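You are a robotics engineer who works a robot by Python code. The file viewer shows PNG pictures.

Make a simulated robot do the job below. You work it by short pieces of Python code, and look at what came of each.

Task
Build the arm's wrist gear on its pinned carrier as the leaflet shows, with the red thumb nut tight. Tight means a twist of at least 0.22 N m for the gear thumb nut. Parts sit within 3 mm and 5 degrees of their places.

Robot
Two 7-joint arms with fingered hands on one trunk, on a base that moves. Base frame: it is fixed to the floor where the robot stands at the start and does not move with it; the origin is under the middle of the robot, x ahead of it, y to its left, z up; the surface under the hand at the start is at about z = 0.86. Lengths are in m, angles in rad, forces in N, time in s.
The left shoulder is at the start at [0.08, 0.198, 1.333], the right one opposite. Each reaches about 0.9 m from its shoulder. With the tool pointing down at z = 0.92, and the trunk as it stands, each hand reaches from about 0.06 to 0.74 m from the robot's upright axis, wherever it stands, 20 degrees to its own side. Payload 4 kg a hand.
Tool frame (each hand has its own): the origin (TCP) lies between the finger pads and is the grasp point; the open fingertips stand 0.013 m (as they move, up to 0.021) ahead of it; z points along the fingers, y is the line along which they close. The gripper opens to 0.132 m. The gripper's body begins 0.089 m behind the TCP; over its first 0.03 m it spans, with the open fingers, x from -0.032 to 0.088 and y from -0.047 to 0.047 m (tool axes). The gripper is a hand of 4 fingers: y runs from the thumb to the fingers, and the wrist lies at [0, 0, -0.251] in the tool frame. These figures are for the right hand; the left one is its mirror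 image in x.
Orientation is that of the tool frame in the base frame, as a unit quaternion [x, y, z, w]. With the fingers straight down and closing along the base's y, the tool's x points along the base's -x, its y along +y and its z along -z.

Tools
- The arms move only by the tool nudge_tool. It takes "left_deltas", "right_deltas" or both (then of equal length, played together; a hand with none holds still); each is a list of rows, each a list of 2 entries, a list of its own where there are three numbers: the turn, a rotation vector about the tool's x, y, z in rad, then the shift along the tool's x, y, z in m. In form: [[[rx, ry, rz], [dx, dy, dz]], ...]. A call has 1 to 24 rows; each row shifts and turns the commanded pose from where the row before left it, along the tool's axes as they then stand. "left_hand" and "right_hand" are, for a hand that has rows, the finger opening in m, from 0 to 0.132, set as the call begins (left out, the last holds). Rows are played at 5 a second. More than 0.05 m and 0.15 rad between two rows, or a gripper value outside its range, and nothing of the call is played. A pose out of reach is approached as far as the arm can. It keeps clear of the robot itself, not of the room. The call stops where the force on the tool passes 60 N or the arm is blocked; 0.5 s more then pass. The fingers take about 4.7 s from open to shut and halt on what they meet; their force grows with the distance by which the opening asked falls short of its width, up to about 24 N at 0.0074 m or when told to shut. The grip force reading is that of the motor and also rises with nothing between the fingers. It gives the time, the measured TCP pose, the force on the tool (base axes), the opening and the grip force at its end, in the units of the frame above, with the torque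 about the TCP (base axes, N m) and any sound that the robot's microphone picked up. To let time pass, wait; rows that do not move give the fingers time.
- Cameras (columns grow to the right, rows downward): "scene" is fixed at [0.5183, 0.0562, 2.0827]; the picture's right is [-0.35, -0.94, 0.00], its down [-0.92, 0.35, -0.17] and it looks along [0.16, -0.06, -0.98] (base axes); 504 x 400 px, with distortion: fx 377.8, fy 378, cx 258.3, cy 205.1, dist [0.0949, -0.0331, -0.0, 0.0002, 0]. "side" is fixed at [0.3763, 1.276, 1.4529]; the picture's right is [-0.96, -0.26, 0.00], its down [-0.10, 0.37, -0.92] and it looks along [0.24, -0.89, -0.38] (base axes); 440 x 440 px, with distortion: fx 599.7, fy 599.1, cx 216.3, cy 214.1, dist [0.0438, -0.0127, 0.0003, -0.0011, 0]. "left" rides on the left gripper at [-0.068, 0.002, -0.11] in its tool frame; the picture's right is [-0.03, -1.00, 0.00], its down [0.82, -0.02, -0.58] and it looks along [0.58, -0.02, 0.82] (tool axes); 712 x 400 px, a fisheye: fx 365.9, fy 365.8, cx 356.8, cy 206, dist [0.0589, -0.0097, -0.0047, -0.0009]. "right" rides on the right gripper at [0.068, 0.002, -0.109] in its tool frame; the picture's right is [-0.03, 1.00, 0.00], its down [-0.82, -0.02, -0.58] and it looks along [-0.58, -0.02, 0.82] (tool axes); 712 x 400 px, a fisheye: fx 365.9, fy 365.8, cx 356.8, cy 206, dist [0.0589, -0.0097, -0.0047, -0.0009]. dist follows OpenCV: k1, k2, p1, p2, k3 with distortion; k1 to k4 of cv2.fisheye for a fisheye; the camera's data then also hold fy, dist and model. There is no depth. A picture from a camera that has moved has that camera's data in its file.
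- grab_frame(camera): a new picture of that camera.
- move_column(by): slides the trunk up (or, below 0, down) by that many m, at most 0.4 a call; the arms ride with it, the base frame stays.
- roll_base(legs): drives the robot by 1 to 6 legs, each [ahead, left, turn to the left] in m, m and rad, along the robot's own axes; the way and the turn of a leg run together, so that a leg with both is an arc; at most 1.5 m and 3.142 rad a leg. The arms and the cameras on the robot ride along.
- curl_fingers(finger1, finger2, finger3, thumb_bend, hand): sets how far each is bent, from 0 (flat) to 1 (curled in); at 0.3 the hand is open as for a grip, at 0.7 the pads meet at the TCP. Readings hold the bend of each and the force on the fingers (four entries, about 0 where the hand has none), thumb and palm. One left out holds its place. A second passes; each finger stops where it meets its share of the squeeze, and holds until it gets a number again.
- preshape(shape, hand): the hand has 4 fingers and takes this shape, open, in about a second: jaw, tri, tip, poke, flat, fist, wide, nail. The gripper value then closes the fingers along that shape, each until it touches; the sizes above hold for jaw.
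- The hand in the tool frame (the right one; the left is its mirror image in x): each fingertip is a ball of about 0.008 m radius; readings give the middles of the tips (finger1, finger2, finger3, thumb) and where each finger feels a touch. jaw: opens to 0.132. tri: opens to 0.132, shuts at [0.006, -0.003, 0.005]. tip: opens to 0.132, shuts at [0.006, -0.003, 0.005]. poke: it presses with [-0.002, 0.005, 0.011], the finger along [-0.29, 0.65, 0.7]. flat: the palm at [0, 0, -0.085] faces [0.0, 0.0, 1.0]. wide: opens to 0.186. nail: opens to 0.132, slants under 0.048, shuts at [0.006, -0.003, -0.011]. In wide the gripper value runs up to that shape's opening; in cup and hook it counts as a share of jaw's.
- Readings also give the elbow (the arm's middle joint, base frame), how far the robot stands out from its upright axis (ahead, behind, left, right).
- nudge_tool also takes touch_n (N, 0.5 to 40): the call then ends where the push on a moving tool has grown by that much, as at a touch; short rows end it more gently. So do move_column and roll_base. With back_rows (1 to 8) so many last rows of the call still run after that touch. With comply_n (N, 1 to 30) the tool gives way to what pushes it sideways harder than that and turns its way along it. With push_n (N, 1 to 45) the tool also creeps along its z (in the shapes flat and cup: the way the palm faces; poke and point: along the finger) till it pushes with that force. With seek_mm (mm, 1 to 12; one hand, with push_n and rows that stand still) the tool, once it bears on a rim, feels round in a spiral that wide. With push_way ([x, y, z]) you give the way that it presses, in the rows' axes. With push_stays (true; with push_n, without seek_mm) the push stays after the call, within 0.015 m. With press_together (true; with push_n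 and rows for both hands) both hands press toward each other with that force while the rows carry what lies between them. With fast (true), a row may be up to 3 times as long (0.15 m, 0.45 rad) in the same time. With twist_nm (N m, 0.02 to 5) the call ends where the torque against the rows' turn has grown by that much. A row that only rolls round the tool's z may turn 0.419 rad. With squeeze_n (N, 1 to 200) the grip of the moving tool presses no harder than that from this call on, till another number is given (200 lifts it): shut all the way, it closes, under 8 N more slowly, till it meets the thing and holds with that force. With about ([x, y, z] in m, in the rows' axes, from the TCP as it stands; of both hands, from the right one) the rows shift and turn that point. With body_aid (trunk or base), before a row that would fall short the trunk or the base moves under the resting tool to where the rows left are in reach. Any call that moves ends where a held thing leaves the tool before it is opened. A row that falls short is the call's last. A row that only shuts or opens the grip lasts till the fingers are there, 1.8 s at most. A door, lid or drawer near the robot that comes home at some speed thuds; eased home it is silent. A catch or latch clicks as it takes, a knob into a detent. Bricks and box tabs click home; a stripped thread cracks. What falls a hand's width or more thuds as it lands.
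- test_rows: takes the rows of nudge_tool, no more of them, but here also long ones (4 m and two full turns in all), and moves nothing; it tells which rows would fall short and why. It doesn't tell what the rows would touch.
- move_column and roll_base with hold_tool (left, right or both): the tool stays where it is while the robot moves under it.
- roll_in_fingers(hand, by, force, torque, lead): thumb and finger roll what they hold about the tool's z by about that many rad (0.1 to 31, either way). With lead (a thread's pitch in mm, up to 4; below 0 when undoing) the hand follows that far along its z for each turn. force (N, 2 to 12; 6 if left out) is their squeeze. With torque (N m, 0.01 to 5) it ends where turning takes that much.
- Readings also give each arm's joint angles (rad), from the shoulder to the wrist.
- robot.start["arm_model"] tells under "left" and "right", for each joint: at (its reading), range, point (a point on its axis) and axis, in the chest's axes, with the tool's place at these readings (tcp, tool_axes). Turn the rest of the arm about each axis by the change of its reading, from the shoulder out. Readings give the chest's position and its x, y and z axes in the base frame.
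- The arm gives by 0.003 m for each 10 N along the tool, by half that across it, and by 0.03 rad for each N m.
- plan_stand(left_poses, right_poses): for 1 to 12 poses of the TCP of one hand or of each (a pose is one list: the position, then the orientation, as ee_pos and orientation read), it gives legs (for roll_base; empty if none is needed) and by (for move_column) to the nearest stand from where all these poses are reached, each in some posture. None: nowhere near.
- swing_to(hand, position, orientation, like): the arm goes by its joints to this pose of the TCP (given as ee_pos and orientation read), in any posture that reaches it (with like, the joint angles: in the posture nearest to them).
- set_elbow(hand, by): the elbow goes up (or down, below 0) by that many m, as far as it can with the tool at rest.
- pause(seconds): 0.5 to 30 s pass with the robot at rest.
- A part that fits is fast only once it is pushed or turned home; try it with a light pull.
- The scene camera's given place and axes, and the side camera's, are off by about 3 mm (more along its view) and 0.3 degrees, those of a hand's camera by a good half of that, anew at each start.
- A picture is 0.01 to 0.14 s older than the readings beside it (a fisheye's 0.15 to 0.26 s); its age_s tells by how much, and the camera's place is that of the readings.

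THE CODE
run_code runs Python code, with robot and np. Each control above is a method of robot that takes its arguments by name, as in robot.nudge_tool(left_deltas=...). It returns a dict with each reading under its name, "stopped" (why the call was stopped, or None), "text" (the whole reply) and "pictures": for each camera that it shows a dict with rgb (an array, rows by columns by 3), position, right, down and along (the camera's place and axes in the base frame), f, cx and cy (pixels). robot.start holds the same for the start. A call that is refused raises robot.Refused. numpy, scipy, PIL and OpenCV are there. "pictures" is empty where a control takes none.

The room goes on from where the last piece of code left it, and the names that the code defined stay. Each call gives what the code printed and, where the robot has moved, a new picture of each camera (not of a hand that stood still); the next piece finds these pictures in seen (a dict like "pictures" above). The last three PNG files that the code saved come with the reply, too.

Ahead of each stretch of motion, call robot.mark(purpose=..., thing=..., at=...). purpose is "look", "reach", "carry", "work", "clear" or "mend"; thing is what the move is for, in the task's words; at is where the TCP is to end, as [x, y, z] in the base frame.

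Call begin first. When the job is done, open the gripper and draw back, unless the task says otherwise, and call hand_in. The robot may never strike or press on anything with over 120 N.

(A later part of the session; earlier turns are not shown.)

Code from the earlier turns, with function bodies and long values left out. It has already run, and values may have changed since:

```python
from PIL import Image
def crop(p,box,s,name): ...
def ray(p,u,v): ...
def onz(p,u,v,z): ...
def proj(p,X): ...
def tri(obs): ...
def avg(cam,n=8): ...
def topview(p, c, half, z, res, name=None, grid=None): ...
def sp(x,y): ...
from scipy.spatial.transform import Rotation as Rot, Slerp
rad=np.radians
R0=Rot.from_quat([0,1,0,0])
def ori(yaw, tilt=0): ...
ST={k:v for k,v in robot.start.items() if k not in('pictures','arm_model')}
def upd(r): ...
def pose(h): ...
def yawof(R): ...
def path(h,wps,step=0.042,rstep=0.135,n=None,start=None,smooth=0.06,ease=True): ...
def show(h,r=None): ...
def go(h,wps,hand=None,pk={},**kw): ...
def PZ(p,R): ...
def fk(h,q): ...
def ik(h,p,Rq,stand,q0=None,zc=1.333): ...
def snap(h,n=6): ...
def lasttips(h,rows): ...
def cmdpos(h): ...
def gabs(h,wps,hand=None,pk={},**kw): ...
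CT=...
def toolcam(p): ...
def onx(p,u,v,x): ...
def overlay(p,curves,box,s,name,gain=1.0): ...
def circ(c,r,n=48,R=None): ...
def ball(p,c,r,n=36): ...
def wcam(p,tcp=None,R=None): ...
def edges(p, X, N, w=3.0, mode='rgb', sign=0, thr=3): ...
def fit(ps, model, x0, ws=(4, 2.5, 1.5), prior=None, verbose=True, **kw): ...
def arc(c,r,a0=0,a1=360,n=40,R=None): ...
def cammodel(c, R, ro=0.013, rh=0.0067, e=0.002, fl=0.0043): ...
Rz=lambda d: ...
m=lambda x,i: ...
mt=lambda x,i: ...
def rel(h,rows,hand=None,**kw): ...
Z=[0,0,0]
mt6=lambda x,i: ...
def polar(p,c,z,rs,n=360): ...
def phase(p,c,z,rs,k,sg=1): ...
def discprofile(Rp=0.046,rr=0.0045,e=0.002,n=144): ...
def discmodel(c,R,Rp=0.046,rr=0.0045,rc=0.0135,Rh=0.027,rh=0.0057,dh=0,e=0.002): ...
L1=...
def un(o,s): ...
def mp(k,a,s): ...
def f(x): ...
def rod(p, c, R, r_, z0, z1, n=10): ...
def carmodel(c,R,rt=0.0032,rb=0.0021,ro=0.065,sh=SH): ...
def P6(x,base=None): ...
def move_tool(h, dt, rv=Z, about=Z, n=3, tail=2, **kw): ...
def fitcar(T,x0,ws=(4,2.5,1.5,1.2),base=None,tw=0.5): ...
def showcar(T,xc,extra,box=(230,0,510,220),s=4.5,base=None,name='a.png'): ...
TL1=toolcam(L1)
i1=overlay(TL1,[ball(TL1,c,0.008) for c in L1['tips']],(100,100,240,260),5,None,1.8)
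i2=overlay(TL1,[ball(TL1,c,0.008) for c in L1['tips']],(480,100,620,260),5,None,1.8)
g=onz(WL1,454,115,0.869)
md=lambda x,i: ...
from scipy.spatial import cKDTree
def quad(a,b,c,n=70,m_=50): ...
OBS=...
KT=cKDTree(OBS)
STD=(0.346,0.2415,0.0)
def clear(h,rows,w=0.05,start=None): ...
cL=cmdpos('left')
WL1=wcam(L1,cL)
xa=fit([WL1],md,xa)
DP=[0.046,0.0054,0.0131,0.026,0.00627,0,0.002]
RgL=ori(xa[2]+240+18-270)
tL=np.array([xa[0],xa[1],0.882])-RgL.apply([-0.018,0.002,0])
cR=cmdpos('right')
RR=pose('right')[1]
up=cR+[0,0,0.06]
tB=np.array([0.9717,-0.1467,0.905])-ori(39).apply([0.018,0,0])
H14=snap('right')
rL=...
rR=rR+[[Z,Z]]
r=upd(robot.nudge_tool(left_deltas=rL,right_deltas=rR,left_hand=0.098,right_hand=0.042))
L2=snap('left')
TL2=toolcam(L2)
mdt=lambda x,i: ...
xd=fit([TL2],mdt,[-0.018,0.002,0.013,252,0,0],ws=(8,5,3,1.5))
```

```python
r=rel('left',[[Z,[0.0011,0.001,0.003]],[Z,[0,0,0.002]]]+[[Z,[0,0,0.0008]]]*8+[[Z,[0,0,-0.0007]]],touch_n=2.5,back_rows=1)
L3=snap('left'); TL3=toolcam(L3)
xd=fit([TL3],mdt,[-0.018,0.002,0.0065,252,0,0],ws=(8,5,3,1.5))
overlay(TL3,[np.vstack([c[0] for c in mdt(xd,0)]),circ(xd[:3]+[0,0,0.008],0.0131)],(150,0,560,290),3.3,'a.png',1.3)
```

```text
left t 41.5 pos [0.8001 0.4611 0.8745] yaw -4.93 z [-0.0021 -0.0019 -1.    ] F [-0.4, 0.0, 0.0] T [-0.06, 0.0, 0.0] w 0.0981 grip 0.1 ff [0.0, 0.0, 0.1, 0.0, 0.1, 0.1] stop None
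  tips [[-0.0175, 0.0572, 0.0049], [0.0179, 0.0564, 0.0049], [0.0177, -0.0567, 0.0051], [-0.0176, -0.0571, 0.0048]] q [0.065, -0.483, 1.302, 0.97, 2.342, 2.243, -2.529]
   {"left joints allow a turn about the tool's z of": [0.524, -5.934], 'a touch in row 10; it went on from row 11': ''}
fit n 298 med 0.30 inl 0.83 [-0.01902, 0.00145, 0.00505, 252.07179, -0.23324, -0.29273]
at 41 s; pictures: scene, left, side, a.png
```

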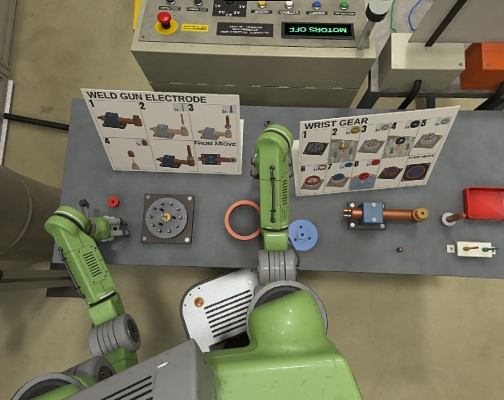

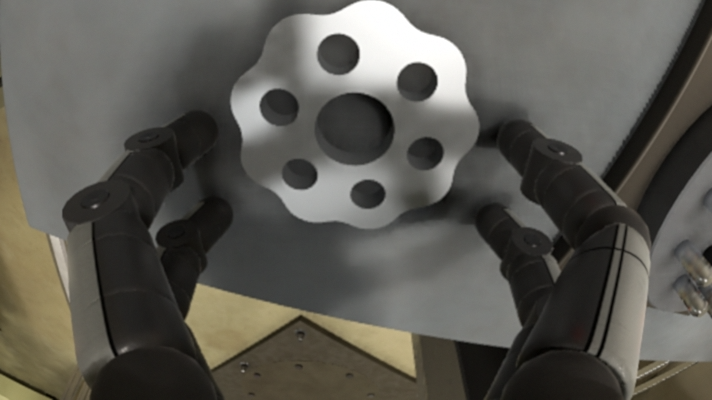

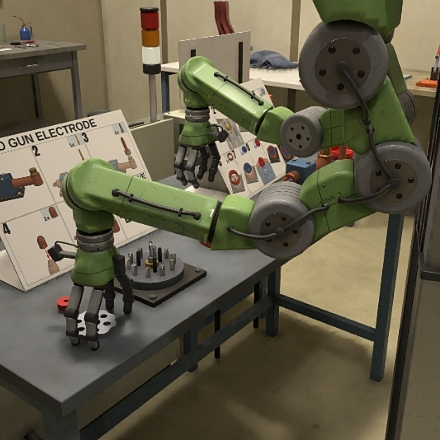

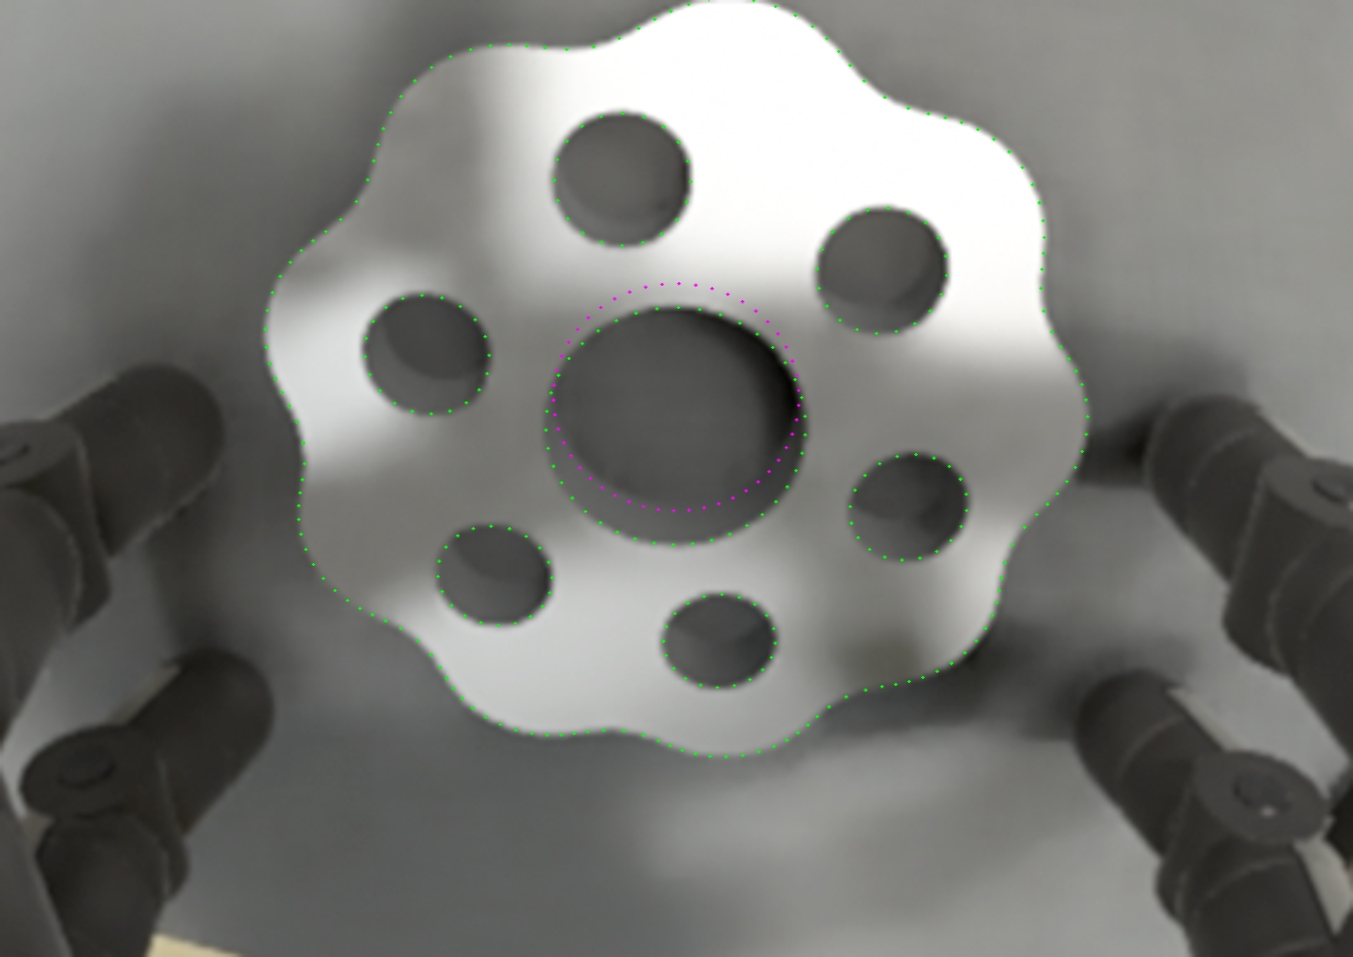

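```python
r=rel('left',[[Z,[-0.0009,-0.0005,0]]]+[[Z,Z]]*6,hand=0.074,squeeze_n=18)
L4=snap('left',3); TL4=toolcam(L4)
xd=fit([TL4],mdt,xd,ws=(6,3,1.5))
if ST['left_finger forces'][0]>3 and ST['left_finger forces'][4]>3:
    robot.mark(purpose='carry',thing='first lobed disc',at=[0.7625,0.269,0.903])
    r=rel('left',[[Z,[0,0,-0.002]],[Z,[0,0,-0.004]],[Z,[0,0,-0.006]],[Z,[0,0,-0.006]],[Z,Z]])
    L4=snap('left',3); TL4=toolcam(L4)
    xd=fit([TL4],mdt,xd,ws=(8,5,3,1.5))
overlay(TL4,[np.vstack([c[0] for c in mdt(xd,0)])],(150,0,560,290),3.3,'a.png',1.3)
```

```text
left t 43.3 pos [0.8005 0.4595 0.875 ] yaw -5.04 z [-0.0022 -0.0039 -1.    ] F [0.3, -1.6, 0.0] T [-0.02, -0.01, -0.03] w 0.0713 grip 0.9 ff [3.7, 0.1, 0.0, 0.0, 4.6, 0.1] stop None
  tips [[-0.0178, 0.0462, 0.0066], [0.0182, 0.0387, 0.0043], [0.0181, -0.0382, 0.0052], [-0.0191, -0.0467, 0.0046]] q [0.065, -0.478, 1.302, 0.967, 2.342, 2.244, -2.529]
   {'left_mean force': [-0.1, -0.03, 0.1], 'left_touch': [[-0.0187, 0.0401, 0.0063], None, None, [-0.0192, -0.0415, 0.0053]], 'right_mean force': [0.13, -0.02, -0.24], "left joints allow a turn about the tool's z of": [0.524, -5.934]}
fit n 287 med 0.30 inl 0.85 [-0.01849, 0.00131, 0.00586, 251.8958, -0.30651, -0.21011]
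left t 44.5 pos [0.8001 0.4605 0.8916] yaw -4.93 z [-0.0001 -0.002  -1.    ] F [-0.3, 0.2, 1.1] T [-0.01, 0.0, -0.03] w 0.0729 grip 0.0 ff [0.0, 0.0, 0.1, 0.0, 0.1, 0.1] stop stopped in row 5 (left hand): the held thing left the tool; the commanded pose is now the measured one
  tips [[-0.0186, 0.0441, 0.0062], [0.0186, 0.0435, 0.0054], [0.0186, -0.0449, 0.0054], [-0.0193, -0.0438, 0.0056]] q [0.065, -0.492, 1.356, 0.962, 2.304, 2.3, -2.564]
   {"left joints allow a turn about the tool's z of": [0.524, -5.934], 'stopped in row 5 (left hand)': 'the held thing left the tool; the commanded pose is now the measured one'}
fit n 86 med 0.24 inl 0.70 [-0.01916, 0.00351, 0.01, 251.34721, 13.51169, 9.12273]
at 44 s; pictures: scene, left, side, a.png
```

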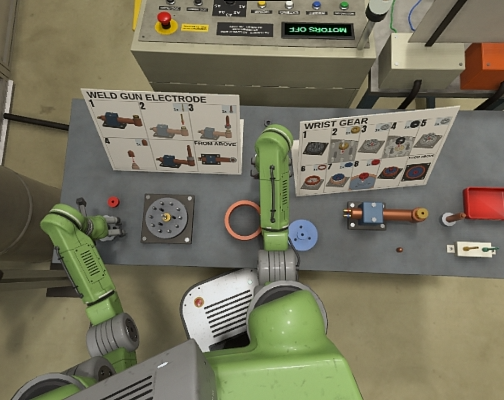

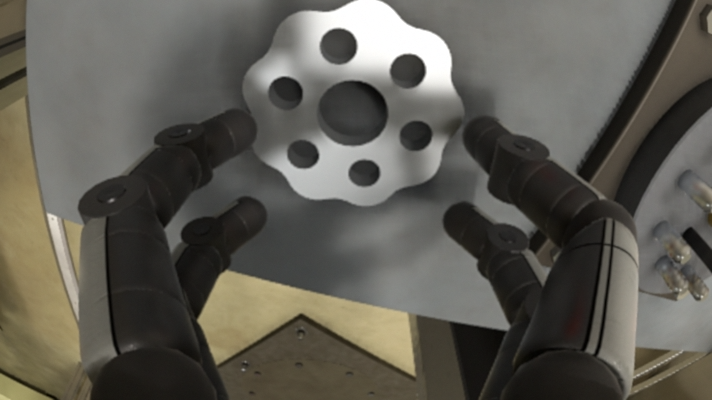

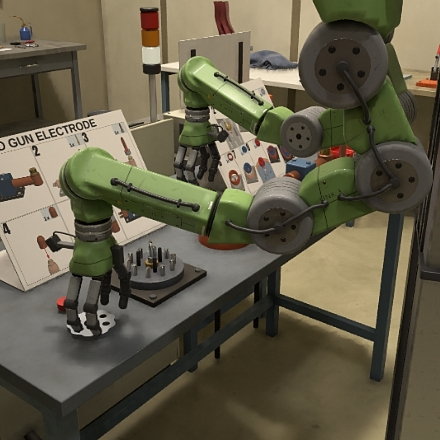

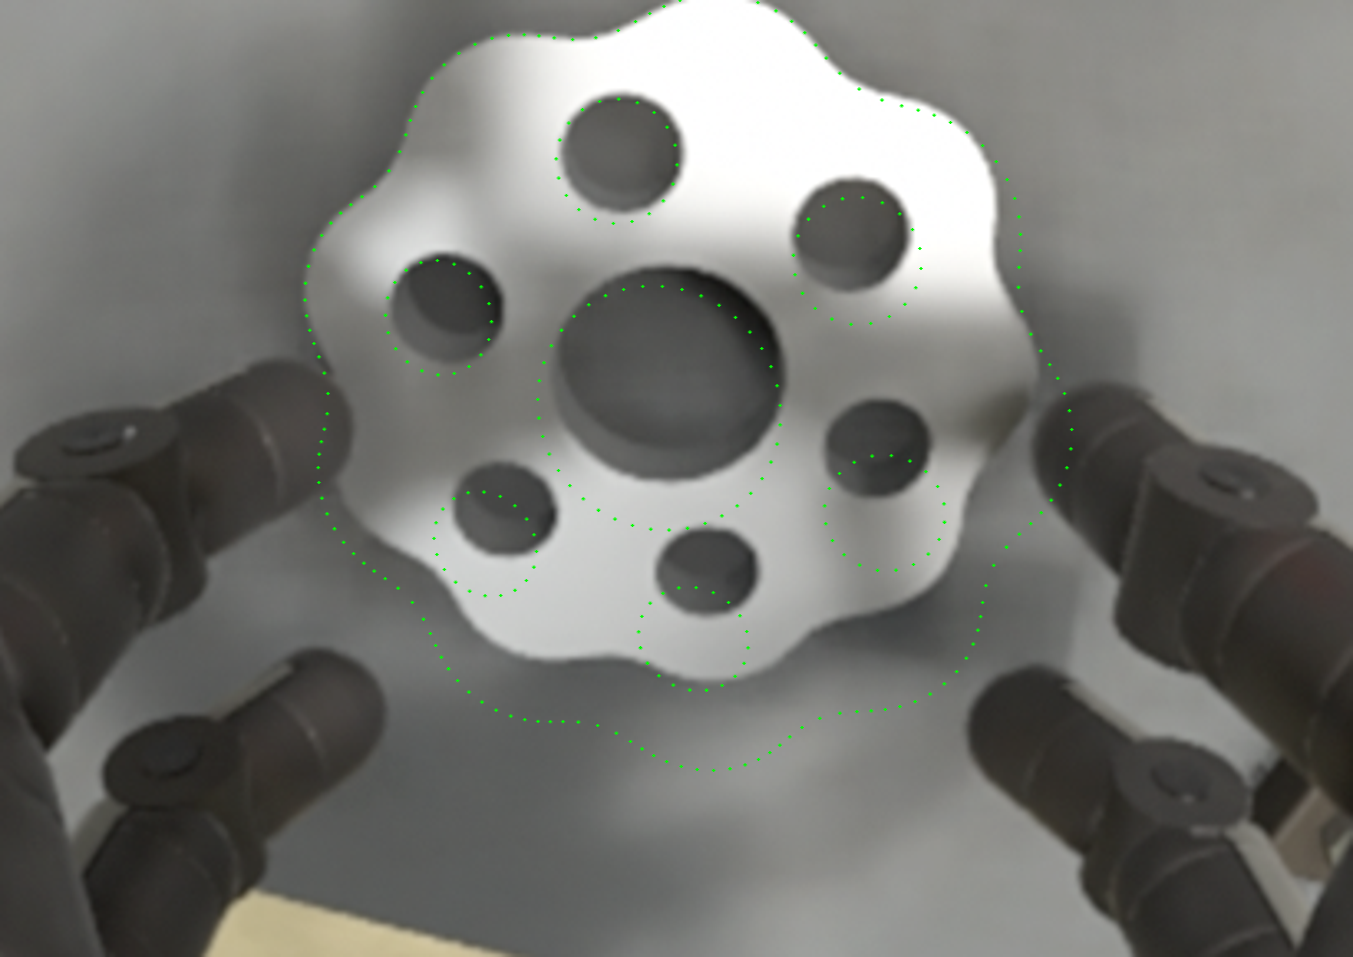

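```python
xd=fit([TL4],mdt,[-0.0185,0.0013,0.0225,252,0,0],ws=(8,5,3,1.5))
dx,dy=xd[0]+0.0180,xd[1]-0.002; dz=xd[2]-0.0058
print(dx,dy,dz)
if abs(dx)<0.004 and abs(dy)<0.004 and 0.012<dz<0.021:
    robot.mark(purpose='mend',thing='first lobed disc (grip anew)',at=[0.8005,0.460,0.875])
    rest=dz-0.006
    r=rel('left',[[Z,[dx/4,dy/4,0.0015]]]*4+[[Z,[0,0,rest*k]] for k in (0.3,0.3,0.25,0.15)]+[[Z,Z]]*2,hand=0.096,touch_n=3,squeeze_n=24)
    L5=snap('left',3); TL5=toolcam(L5)
    xd=fit([TL5],mdt,[-0.018,0.002,0.006,xd[3],0,0],ws=(8,5,3,1.5))
```

```text
fit n 290 med 0.21 inl 0.91 [-0.01833, 0.00231, 0.02194, 251.75753, -0.2682, -0.01764]
-0.00032717024464828937 0.00030910152364260236 0.016139954000507384
left t 46.6 pos [0.8011 0.4609 0.8758] yaw -4.93 z [-0.0021 -0.0019 -1.    ] F [0.2, 0.2, -0.2] T [-0.01, 0.01, 0.0] w 0.0939 grip 0.0 ff [0.0, 0.1, 0.0, 0.0, 0.1, 0.0] stop None
  tips [[-0.0179, 0.0544, 0.0061], [0.0181, 0.0553, 0.0059], [0.0186, -0.0553, 0.0046], [-0.0183, -0.0547, 0.0053]] q [0.065, -0.475, 1.302, 0.965, 2.339, 2.25, -2.531]
   {'left_mean force': [-0.1, 0.06, -0.49], 'right_mean force': [0.36, 0.2, 0.39], "left joints allow a turn about the tool's z of": [0.524, -5.934]}
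fit n 298 med 0.21 inl 0.86 [-0.01871, 0.0018, 0.00686, 251.76809, -0.30231, -0.3148]
at 47 s; pictures: scene, left, side
```

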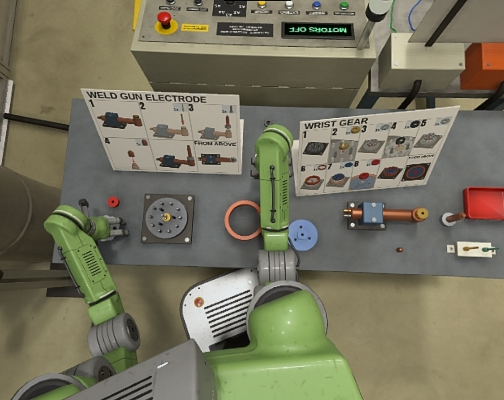

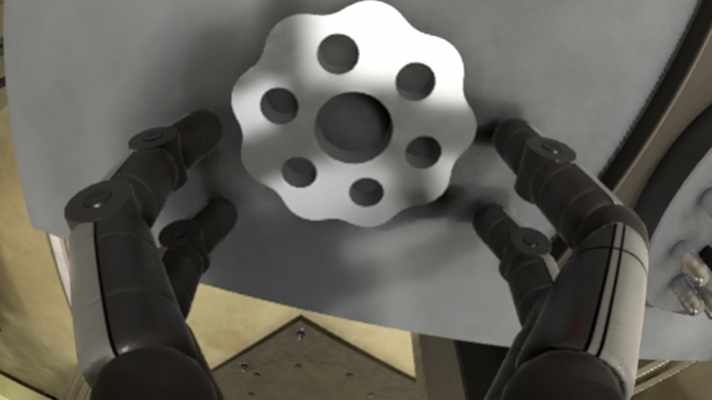

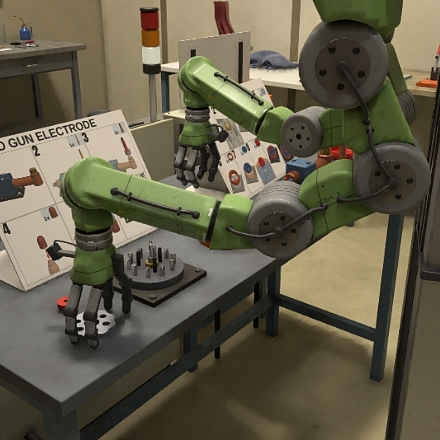

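```python
r=upd(robot.curl_fingers(finger1=0.52,thumb_bend=0.52,hand='left')); show('left',r); print(ST['left_bend'])
r=upd(robot.pause(seconds=0.5)); show('left',r); print(ST['left_bend'])
L5=snap('left',3); TL5=toolcam(L5)
xd=fit([TL5],mdt,xd,ws=(8,5,3,1.5))
overlay(TL5,[np.vstack([c[0] for c in mdt(xd,0)])],(150,0,560,290),3.3,'a.png',1.3)
```

```text
left t 47.8 pos [0.8005 0.4596 0.8774] yaw -5.04 z [-0.0001 -0.002  -1.    ] F [-0.2, -0.8, 0.9] T [0.05, -0.02, -0.02] w 0.0756 grip 13.0 ff [12.1, 0.0, 0.0, 0.0, 13.0, 0.1] stop None
  tips [[-0.0179, 0.0544, 0.0061], [0.0181, 0.0553, 0.0059], [0.0186, -0.0553, 0.0046], [-0.0188, -0.0352, 0.0062]] q [0.063, -0.476, 1.304, 0.967, 2.337, 2.25, -2.531]
   {'left_mean force': [-0.27, -0.47, 0.47], 'left_touch': [[-0.0193, 0.05, 0.0069], None, None, [-0.0194, -0.0308, 0.0069]], 'right_mean force': [0.02, 0.03, -0.1]}
[0.41, 0.41, 0.41, 0.54]
left t 48.3 pos [0.8004 0.4596 0.8773] yaw -5.04 z [-0.0001 -0.002  -1.    ] F [0.1, -1.2, 1.0] T [0.07, -0.04, -0.05] w 0.0756 grip 12.8 ff [12.2, 0.1, 0.1, 0.1, 13.0, 0.1] stop None
  tips [[-0.0182, 0.056, 0.0065], [0.0181, 0.0553, 0.0059], [0.0186, -0.0553, 0.0046], [-0.0191, -0.0346, 0.0062]] q [0.063, -0.476, 1.304, 0.967, 2.337, 2.25, -2.531]
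   {'left_mean force': [-0.39, -1.42, 1.95], 'left_touch': [[-0.0192, 0.051, 0.007], None, None, [-0.0188, -0.0297, 0.007]], 'right_mean force': [0.14, -0.1, -0.27]}
[0.41, 0.41, 0.41, 0.54]
fit n 66 med 0.42 inl 0.59 [-0.02069, 0.00123, 0.00546, 258.66737, 7.20638, 4.26]
at 48 s; pictures: scene, left, side, a.png
```

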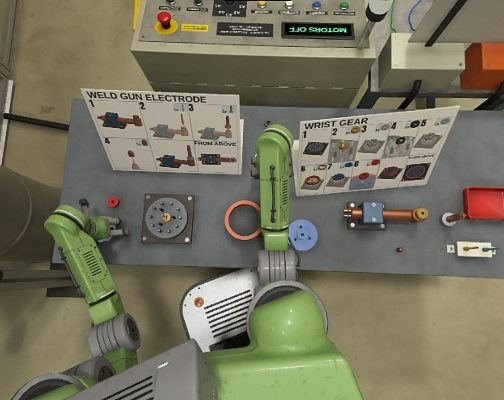

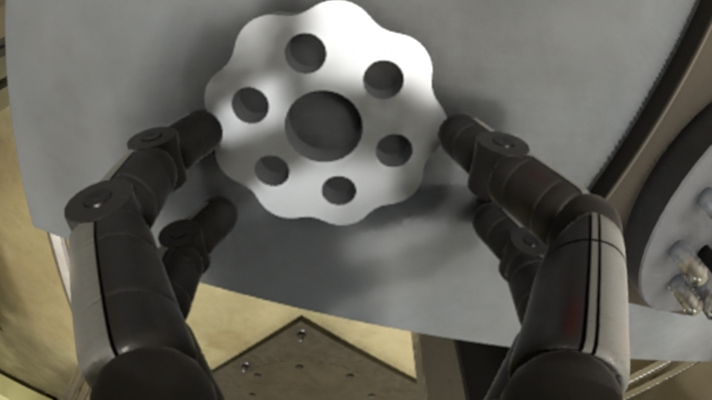

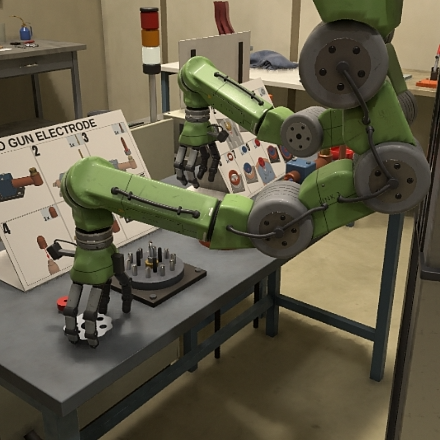

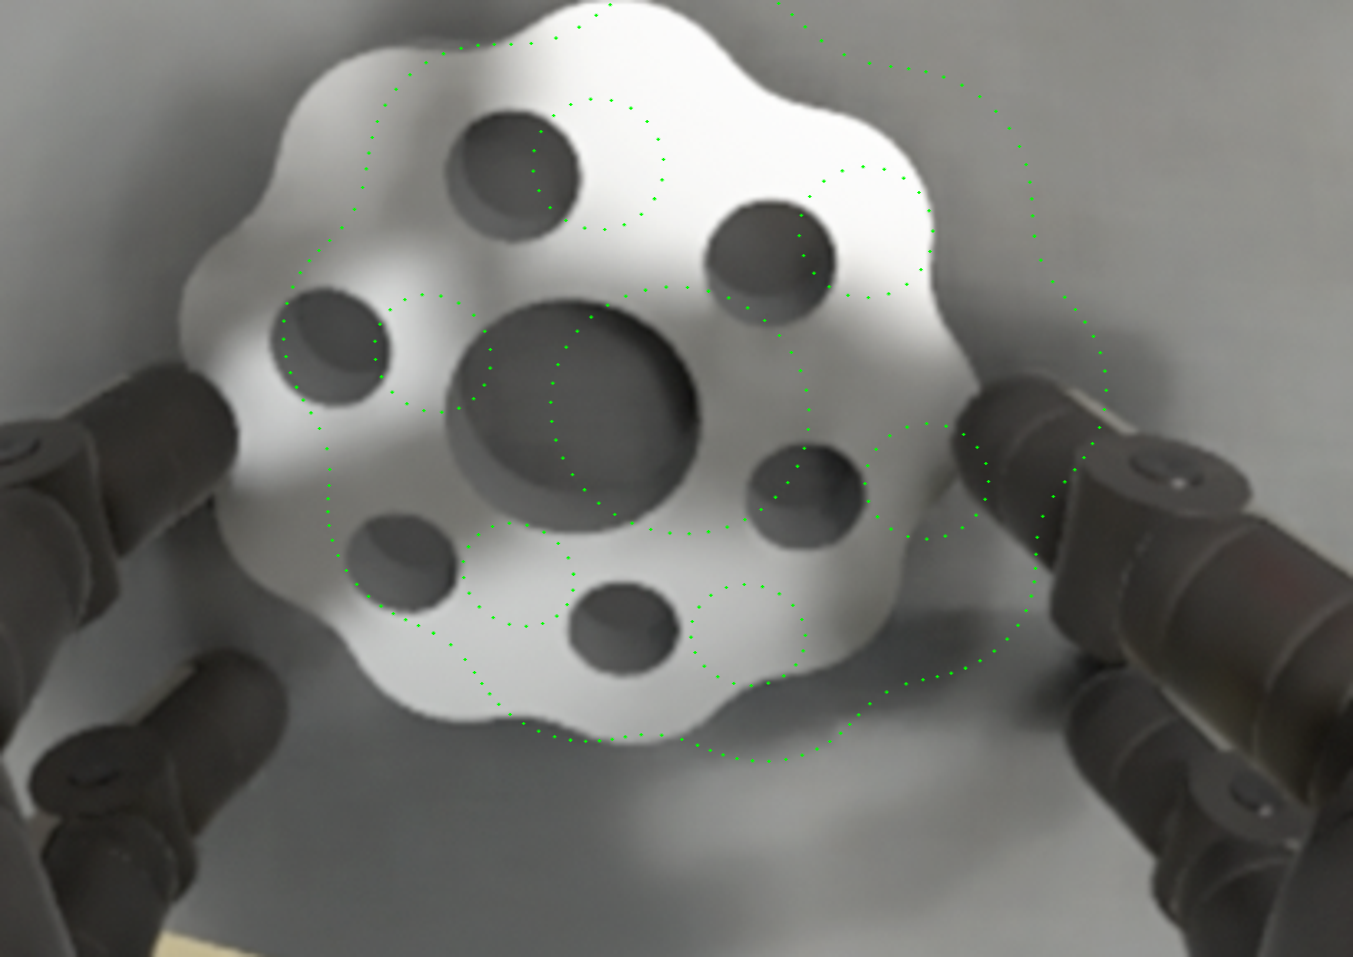

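```python
xd=fit([TL5],mdt,[-0.0187,0.0122,0.008,252,0,0],ws=(8,5,3,1.5))
robot.mark(purpose='carry',thing='first lobed disc',at=[0.762,0.258,0.905])
r=rel('left',[[Z,[0,0,-0.002]],[Z,[0,0,-0.003]],[Z,[0,0,-0.004]],[Z,[0,0,-0.003]],[Z,Z]])
L6=snap('left',3); TL6=toolcam(L6)
xd=fit([TL6],mdt,xd,ws=(8,5,3,1.5))
overlay(TL6,[np.vstack([c[0] for c in mdt(xd,0)])],(130,0,540,290),3.3,'a.png',1.3)
# the brass cam's seat, from the right hand's picture on its way up
T14=toolcam(H14); xc14=fitcar(T14,[0.0195,0.0025,0.074,1.0,0,0],ws=(8,6,4,2.5,1.5,1.2))
showcar(T14,xc14,None,name='b.png')
```

```text
fit n 286 med 0.21 inl 0.82 [-0.01862, 0.01208, 0.00798, 251.57979, -0.18293, 0.04354]
left t 49.6 pos [0.8001 0.4611 0.8882] yaw -4.93 z [-0.0002 -0.004  -1.    ] F [0.8, 0.1, 0.3] T [-0.03, -0.01, 0.0] w 0.058 grip 0.0 ff [0.0, 0.0, 0.1, 0.0, 0.0, 0.0] stop stopped in row 5 (left hand): the held thing left the tool; the commanded pose is now the measured one
  tips [[-0.0182, 0.0312, 0.0048], [0.0181, 0.0553, 0.0059], [0.0186, -0.0553, 0.0046], [-0.0177, -0.042, 0.0055]] q [0.066, -0.487, 1.34, 0.963, 2.313, 2.288, -2.557]
   {"left joints allow a turn about the tool's z of": [0.524, -5.934], 'stopped in row 5 (left hand)': 'the held thing left the tool; the commanded pose is now the measured one'}
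fit n 55 med 0.49 inl 0.56 [-0.01771, 0.01263, 0.00819, 248.17709, -4.10711, -6.04734]
fit n 164 med 0.19 inl 0.89 [0.02057, 0.00187, 0.07572, 1.04799, 0.25774, -0.26097]
at 50 s; pictures: scene, left, side, a.png, b.png
```

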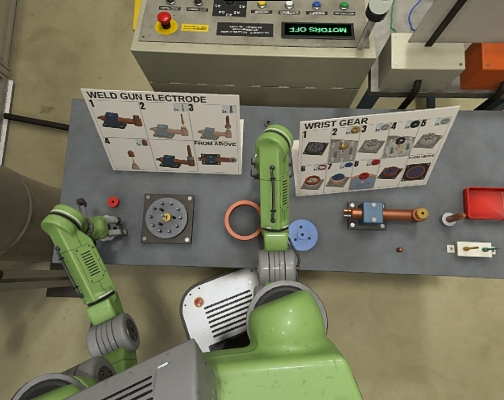

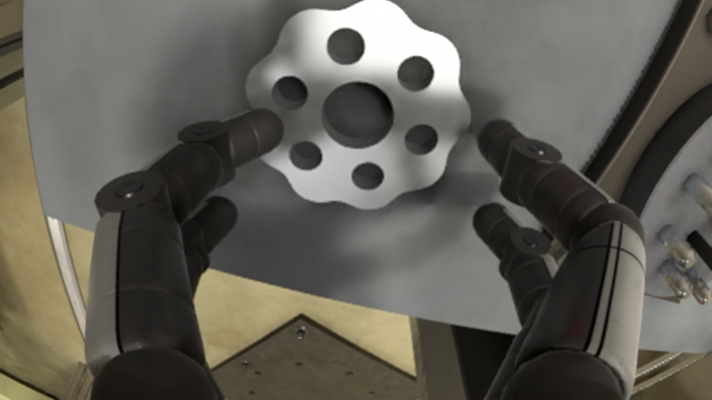

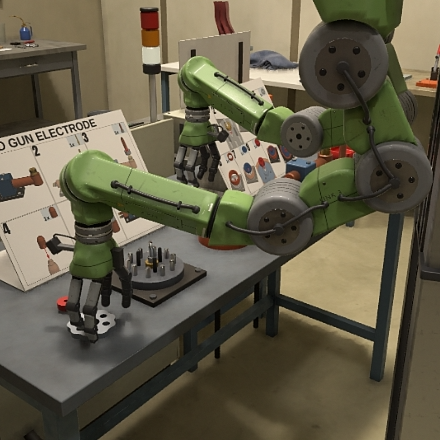

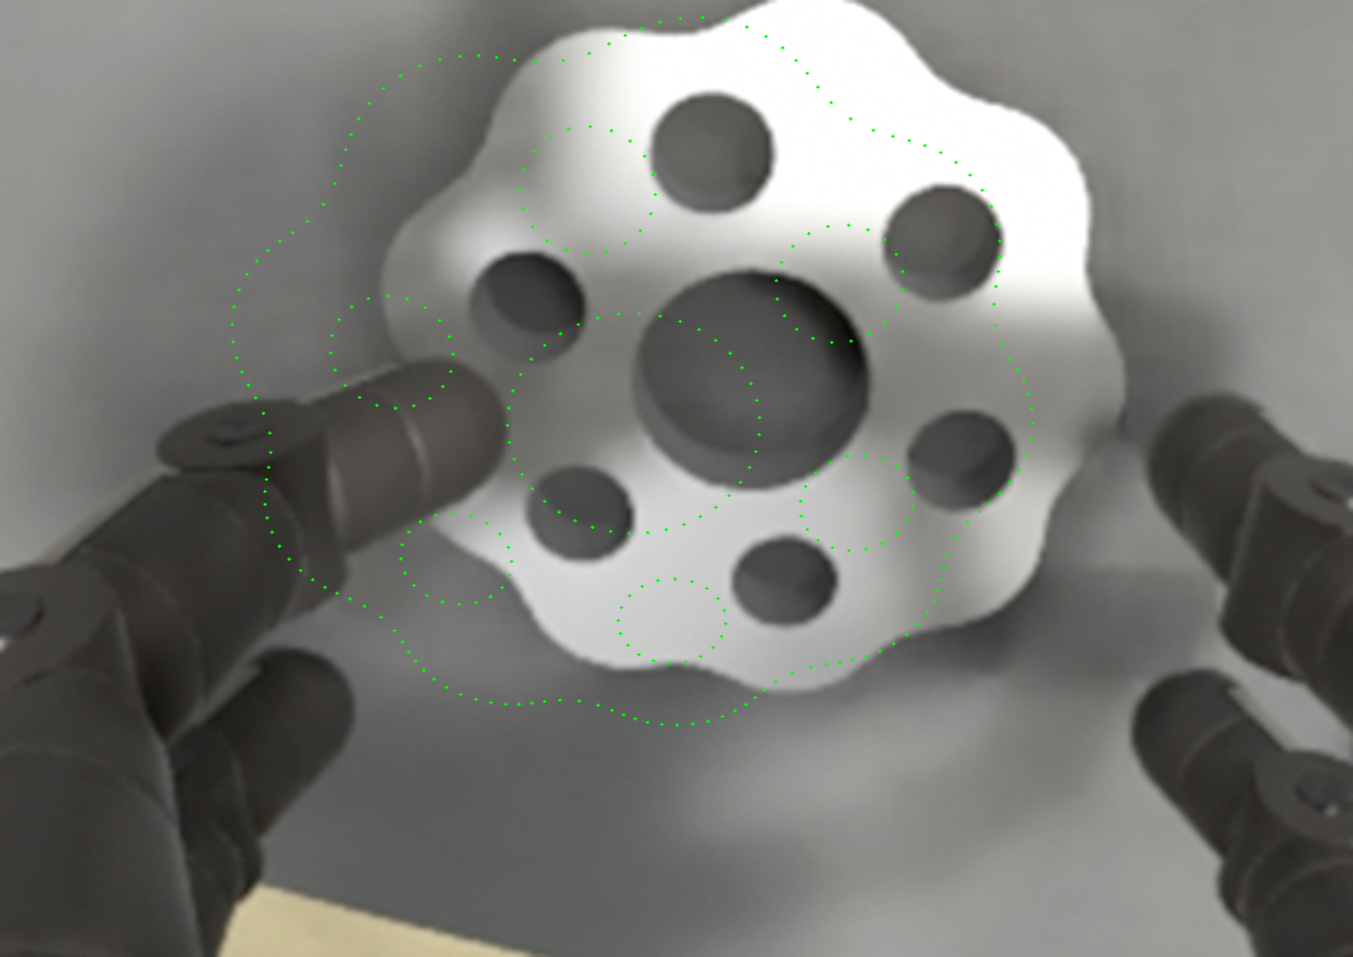

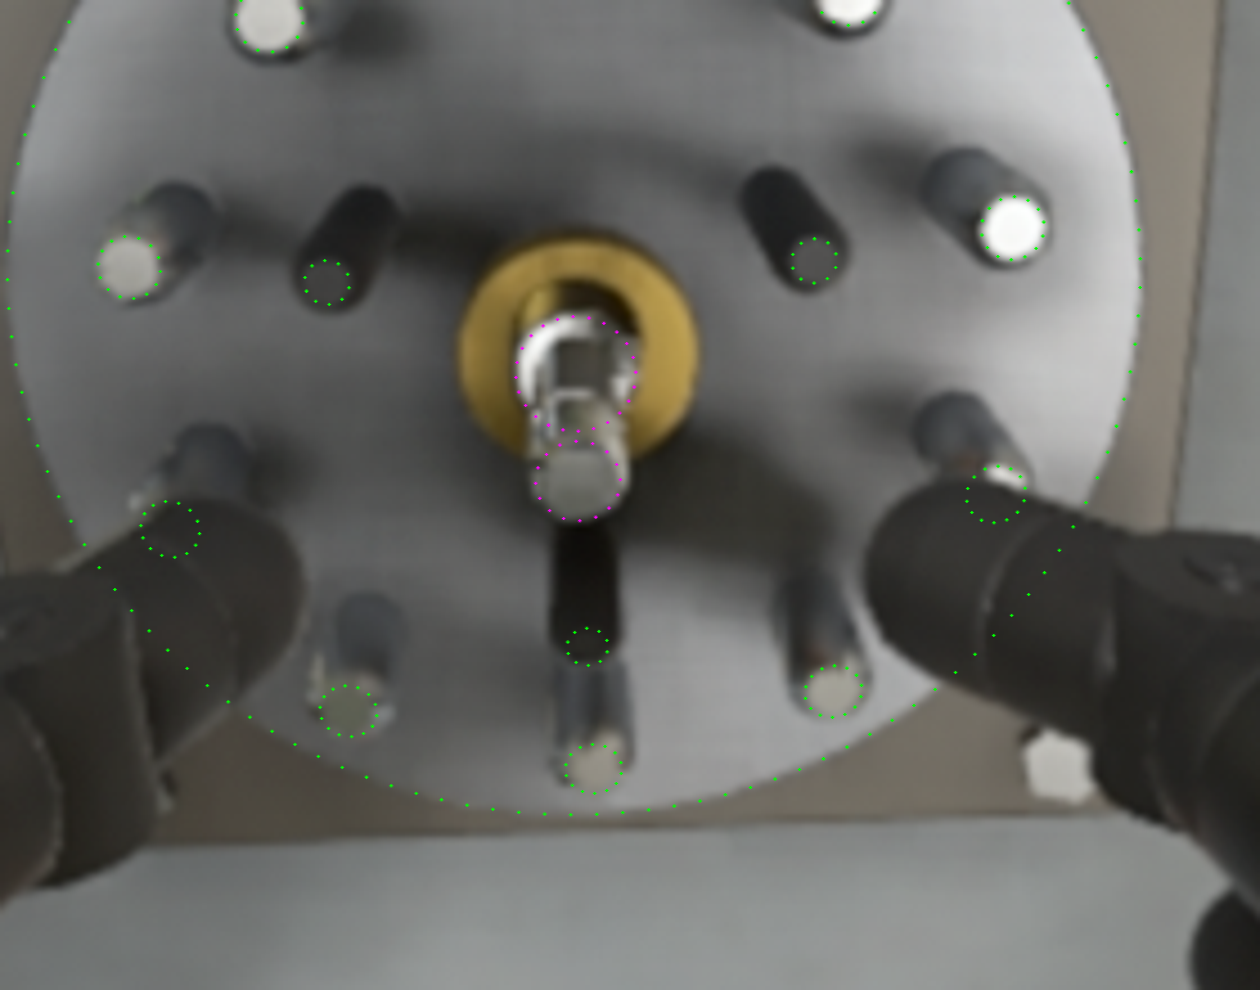

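```python
xd=fit([TL6],mdt,[-0.0185,0.0,0.0195,252,0,0],ws=(8,5,3,1.5))
if abs(xd[0]+0.018)<0.004 and abs(xd[1])<0.006 and 0.016<xd[2]<0.023 and abs(xd[4])<1.5:
    robot.mark(purpose='mend',thing='first lobed disc (grip anew, lower)',at=[0.8005,0.459,0.873])
    Rr=Rot.from_rotvec([0,0,-rad(xd[3]-251.7)])*Rot.from_rotvec([rad(-0.25),rad(2.3),0])
    t_end=np.array(xd[:3])-Rr.apply([-0.0182,0.002,0.0075])
    rows=path('left',[(t_end*[1,1,0.15],Rr)],n=5,start=(np.zeros(3),Rot.identity()))+path('left',[(t_end,Rr)],n=3,start=(t_end*[1,1,0.15],Rr),ease=False)
    r=rel('left',rows+[[Z,[0,0,0.001]]]*7,hand=0.095,touch_n=6,squeeze_n=17)
    L7=snap('left',3); TL7=toolcam(L7)
    xd=fit([TL7],mdt,[-0.018,0.002,0.0045,251.7,0,-2.5],ws=(8,5,3,1.5))
    overlay(TL7,[np.vstack([c[0] for c in mdt(xd,0)])],(150,0,560,290),3.3,'a.png',1.3)
```

```text
fit n 285 med 0.29 inl 0.89 [-0.01873, 0.00039, 0.01903, 250.39376, -0.14436, -0.09008]
left t 53.4 pos [0.8019 0.4597 0.8745] yaw -6.30 z [-0.0294  0.0116 -0.9995] F [-0.6, -0.5, 2.8] T [0.14, -0.04, -0.05] w 0.0949 grip 0.1 ff [2.3, 0.0, 0.0, 0.1, 0.0, 0.0] stop stopped in row 15 (left hand): the force on the tool changed by as much as was asked; the commanded pose now lies on the row's line, as far along as the tool got
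  tips [[-0.018, 0.0563, 0.0059], [0.0181, 0.0553, 0.0059], [0.0186, -0.0553, 0.0046], [-0.0193, -0.0545, 0.005]] q [0.049, -0.447, 1.304, 0.92, 2.307, 2.269, -2.555]
   {'left_touch': [[-0.0233, 0.0594, 0.0138], None, None, None], "left joints allow a turn about the tool's z of": [0.524, -5.934], 'stopped in row 15 (left hand)': "the force on the tool changed by as much as was asked; the commanded pose now lies on the row's line, as far along as the tool got"}
fit n 301 med 0.30 inl 0.82 [-0.01806, 0.00276, 0.00442, 251.63395, 0.34965, -1.9594]
at 53 s; pictures: scene, left, side, a.png
```

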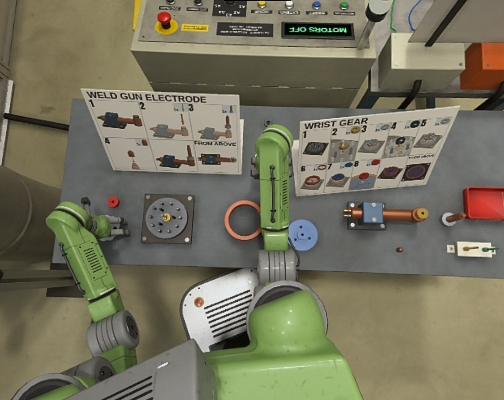

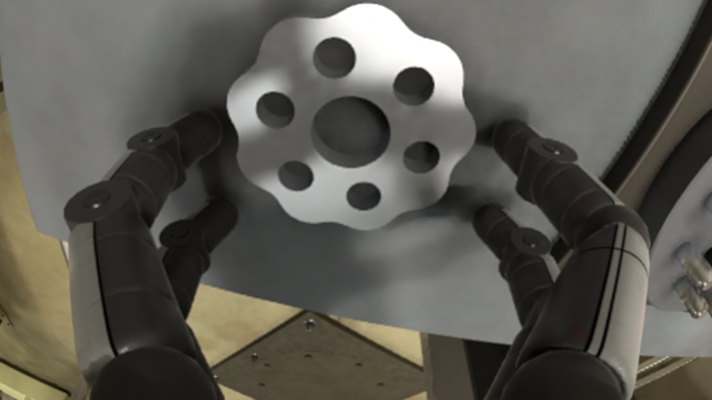

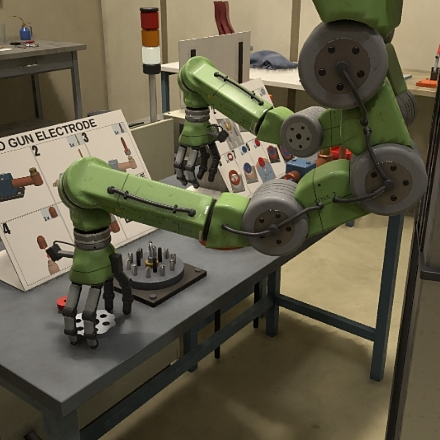

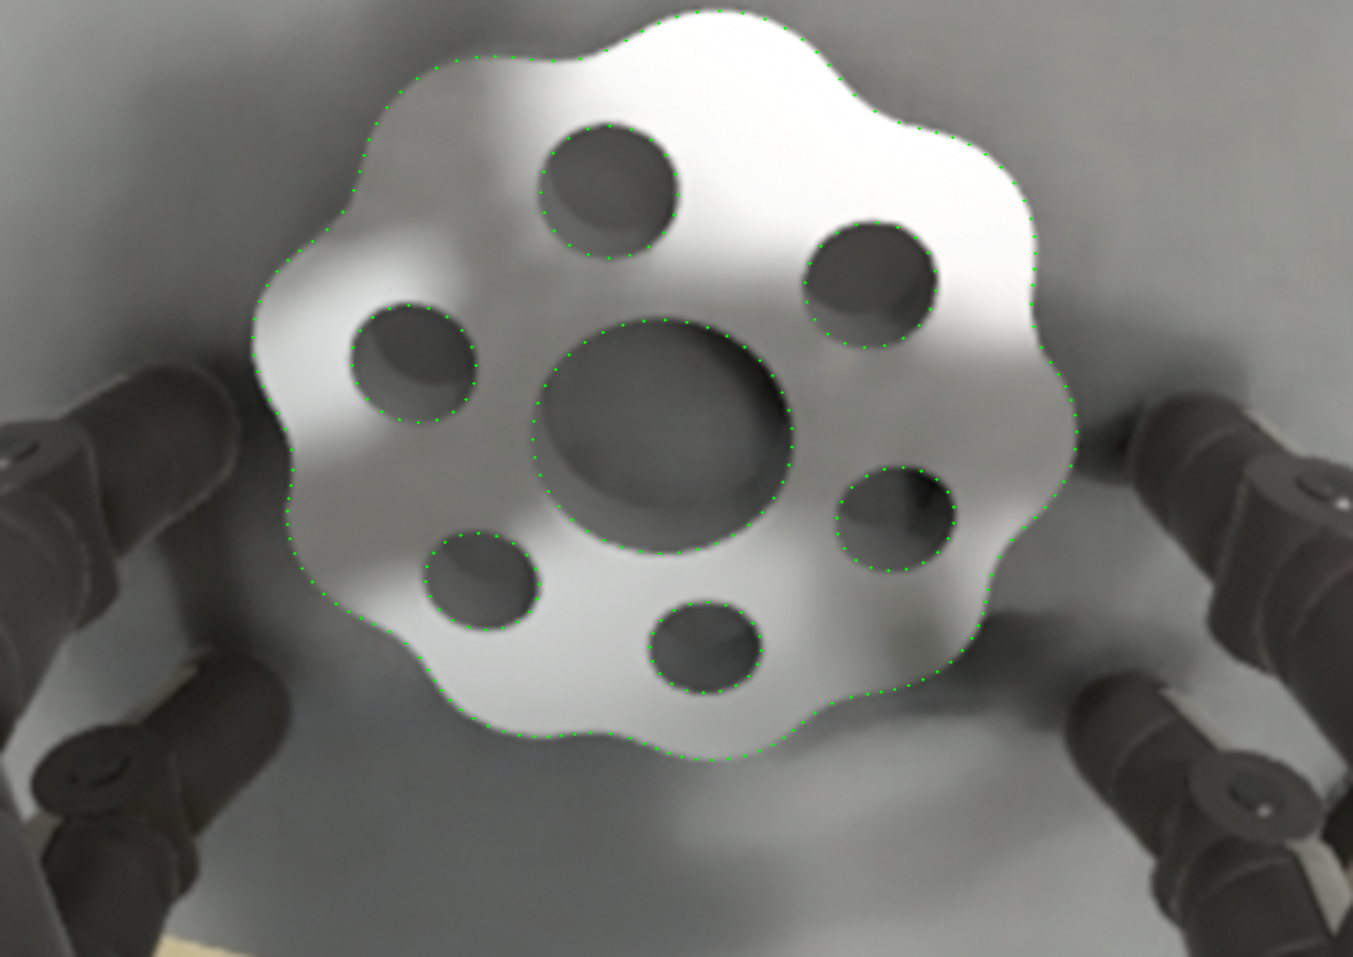

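```python
r=upd(robot.curl_fingers(finger1=0.53,thumb_bend=0.465,hand='left')); show('left',r); print(ST['left_bend'])
r=upd(robot.pause(seconds=0.5)); show('left',r); print(ST['left_bend'])
L8=snap('left',3); TL8=toolcam(L8)
xd=fit([TL8],mdt,xd,ws=(10,8,5,3,1.5))
overlay(TL8,[np.vstack([c[0] for c in mdt(xd,0)])],(150,0,560,290),3.3,'a.png',1.3)
```

```text
left t 54.6 pos [0.8013 0.4603 0.8754] yaw -6.18 z [-0.0373  0.014  -0.9992] F [-0.3, -0.3, 2.8] T [0.19, -0.1, 0.02] w 0.0786 grip 4.0 ff [5.6, 0.1, 0.1, 0.0, 2.3, 0.1] stop None
  tips [[-0.0184, 0.0489, 0.0065], [0.0181, 0.0553, 0.0059], [0.0186, -0.0553, 0.0046], [-0.0181, -0.0449, 0.0053]] q [0.049, -0.438, 1.309, 0.908, 2.297, 2.281, -2.562]
   {'left_mean force': [-0.11, 0.27, 2.8], 'left_touch': [[-0.0219, 0.0473, 0.0114], None, None, [-0.0184, -0.0384, 0.0049]], 'right_mean force': [0.08, 0.17, 0.27]}
[0.45, 0.42, 0.41, 0.46]
left t 55.2 pos [0.8013 0.4608 0.8755] yaw -6.19 z [-0.0374  0.012  -0.9992] F [0.8, 1.5, 2.6] T [0.15, -0.09, 0.0] w 0.0802 grip 2.4 ff [4.7, 0.0, 0.1, 0.0, 0.5, 0.0] stop None
  tips [[-0.0176, 0.0477, 0.0054], [0.0181, 0.0553, 0.0059], [0.0186, -0.0553, 0.0046], [-0.0198, -0.0465, 0.0064]] q [0.049, -0.438, 1.309, 0.906, 2.297, 2.281, -2.564]
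   {'left_mean force': [0.04, 0.53, 3.37], 'left_touch': [[-0.021, 0.0484, 0.012], None, None, [-0.0192, -0.0394, 0.0069]], 'right_mean force': [-0.15, 0.17, 0.18]}
[0.45, 0.42, 0.41, 0.44]
fit n 296 med 0.30 inl 0.82 [-0.01767, 0.00349, 0.00557, 251.12928, 0.42995, -2.42195]
at 55 s; pictures: scene, left, side, a.png
```

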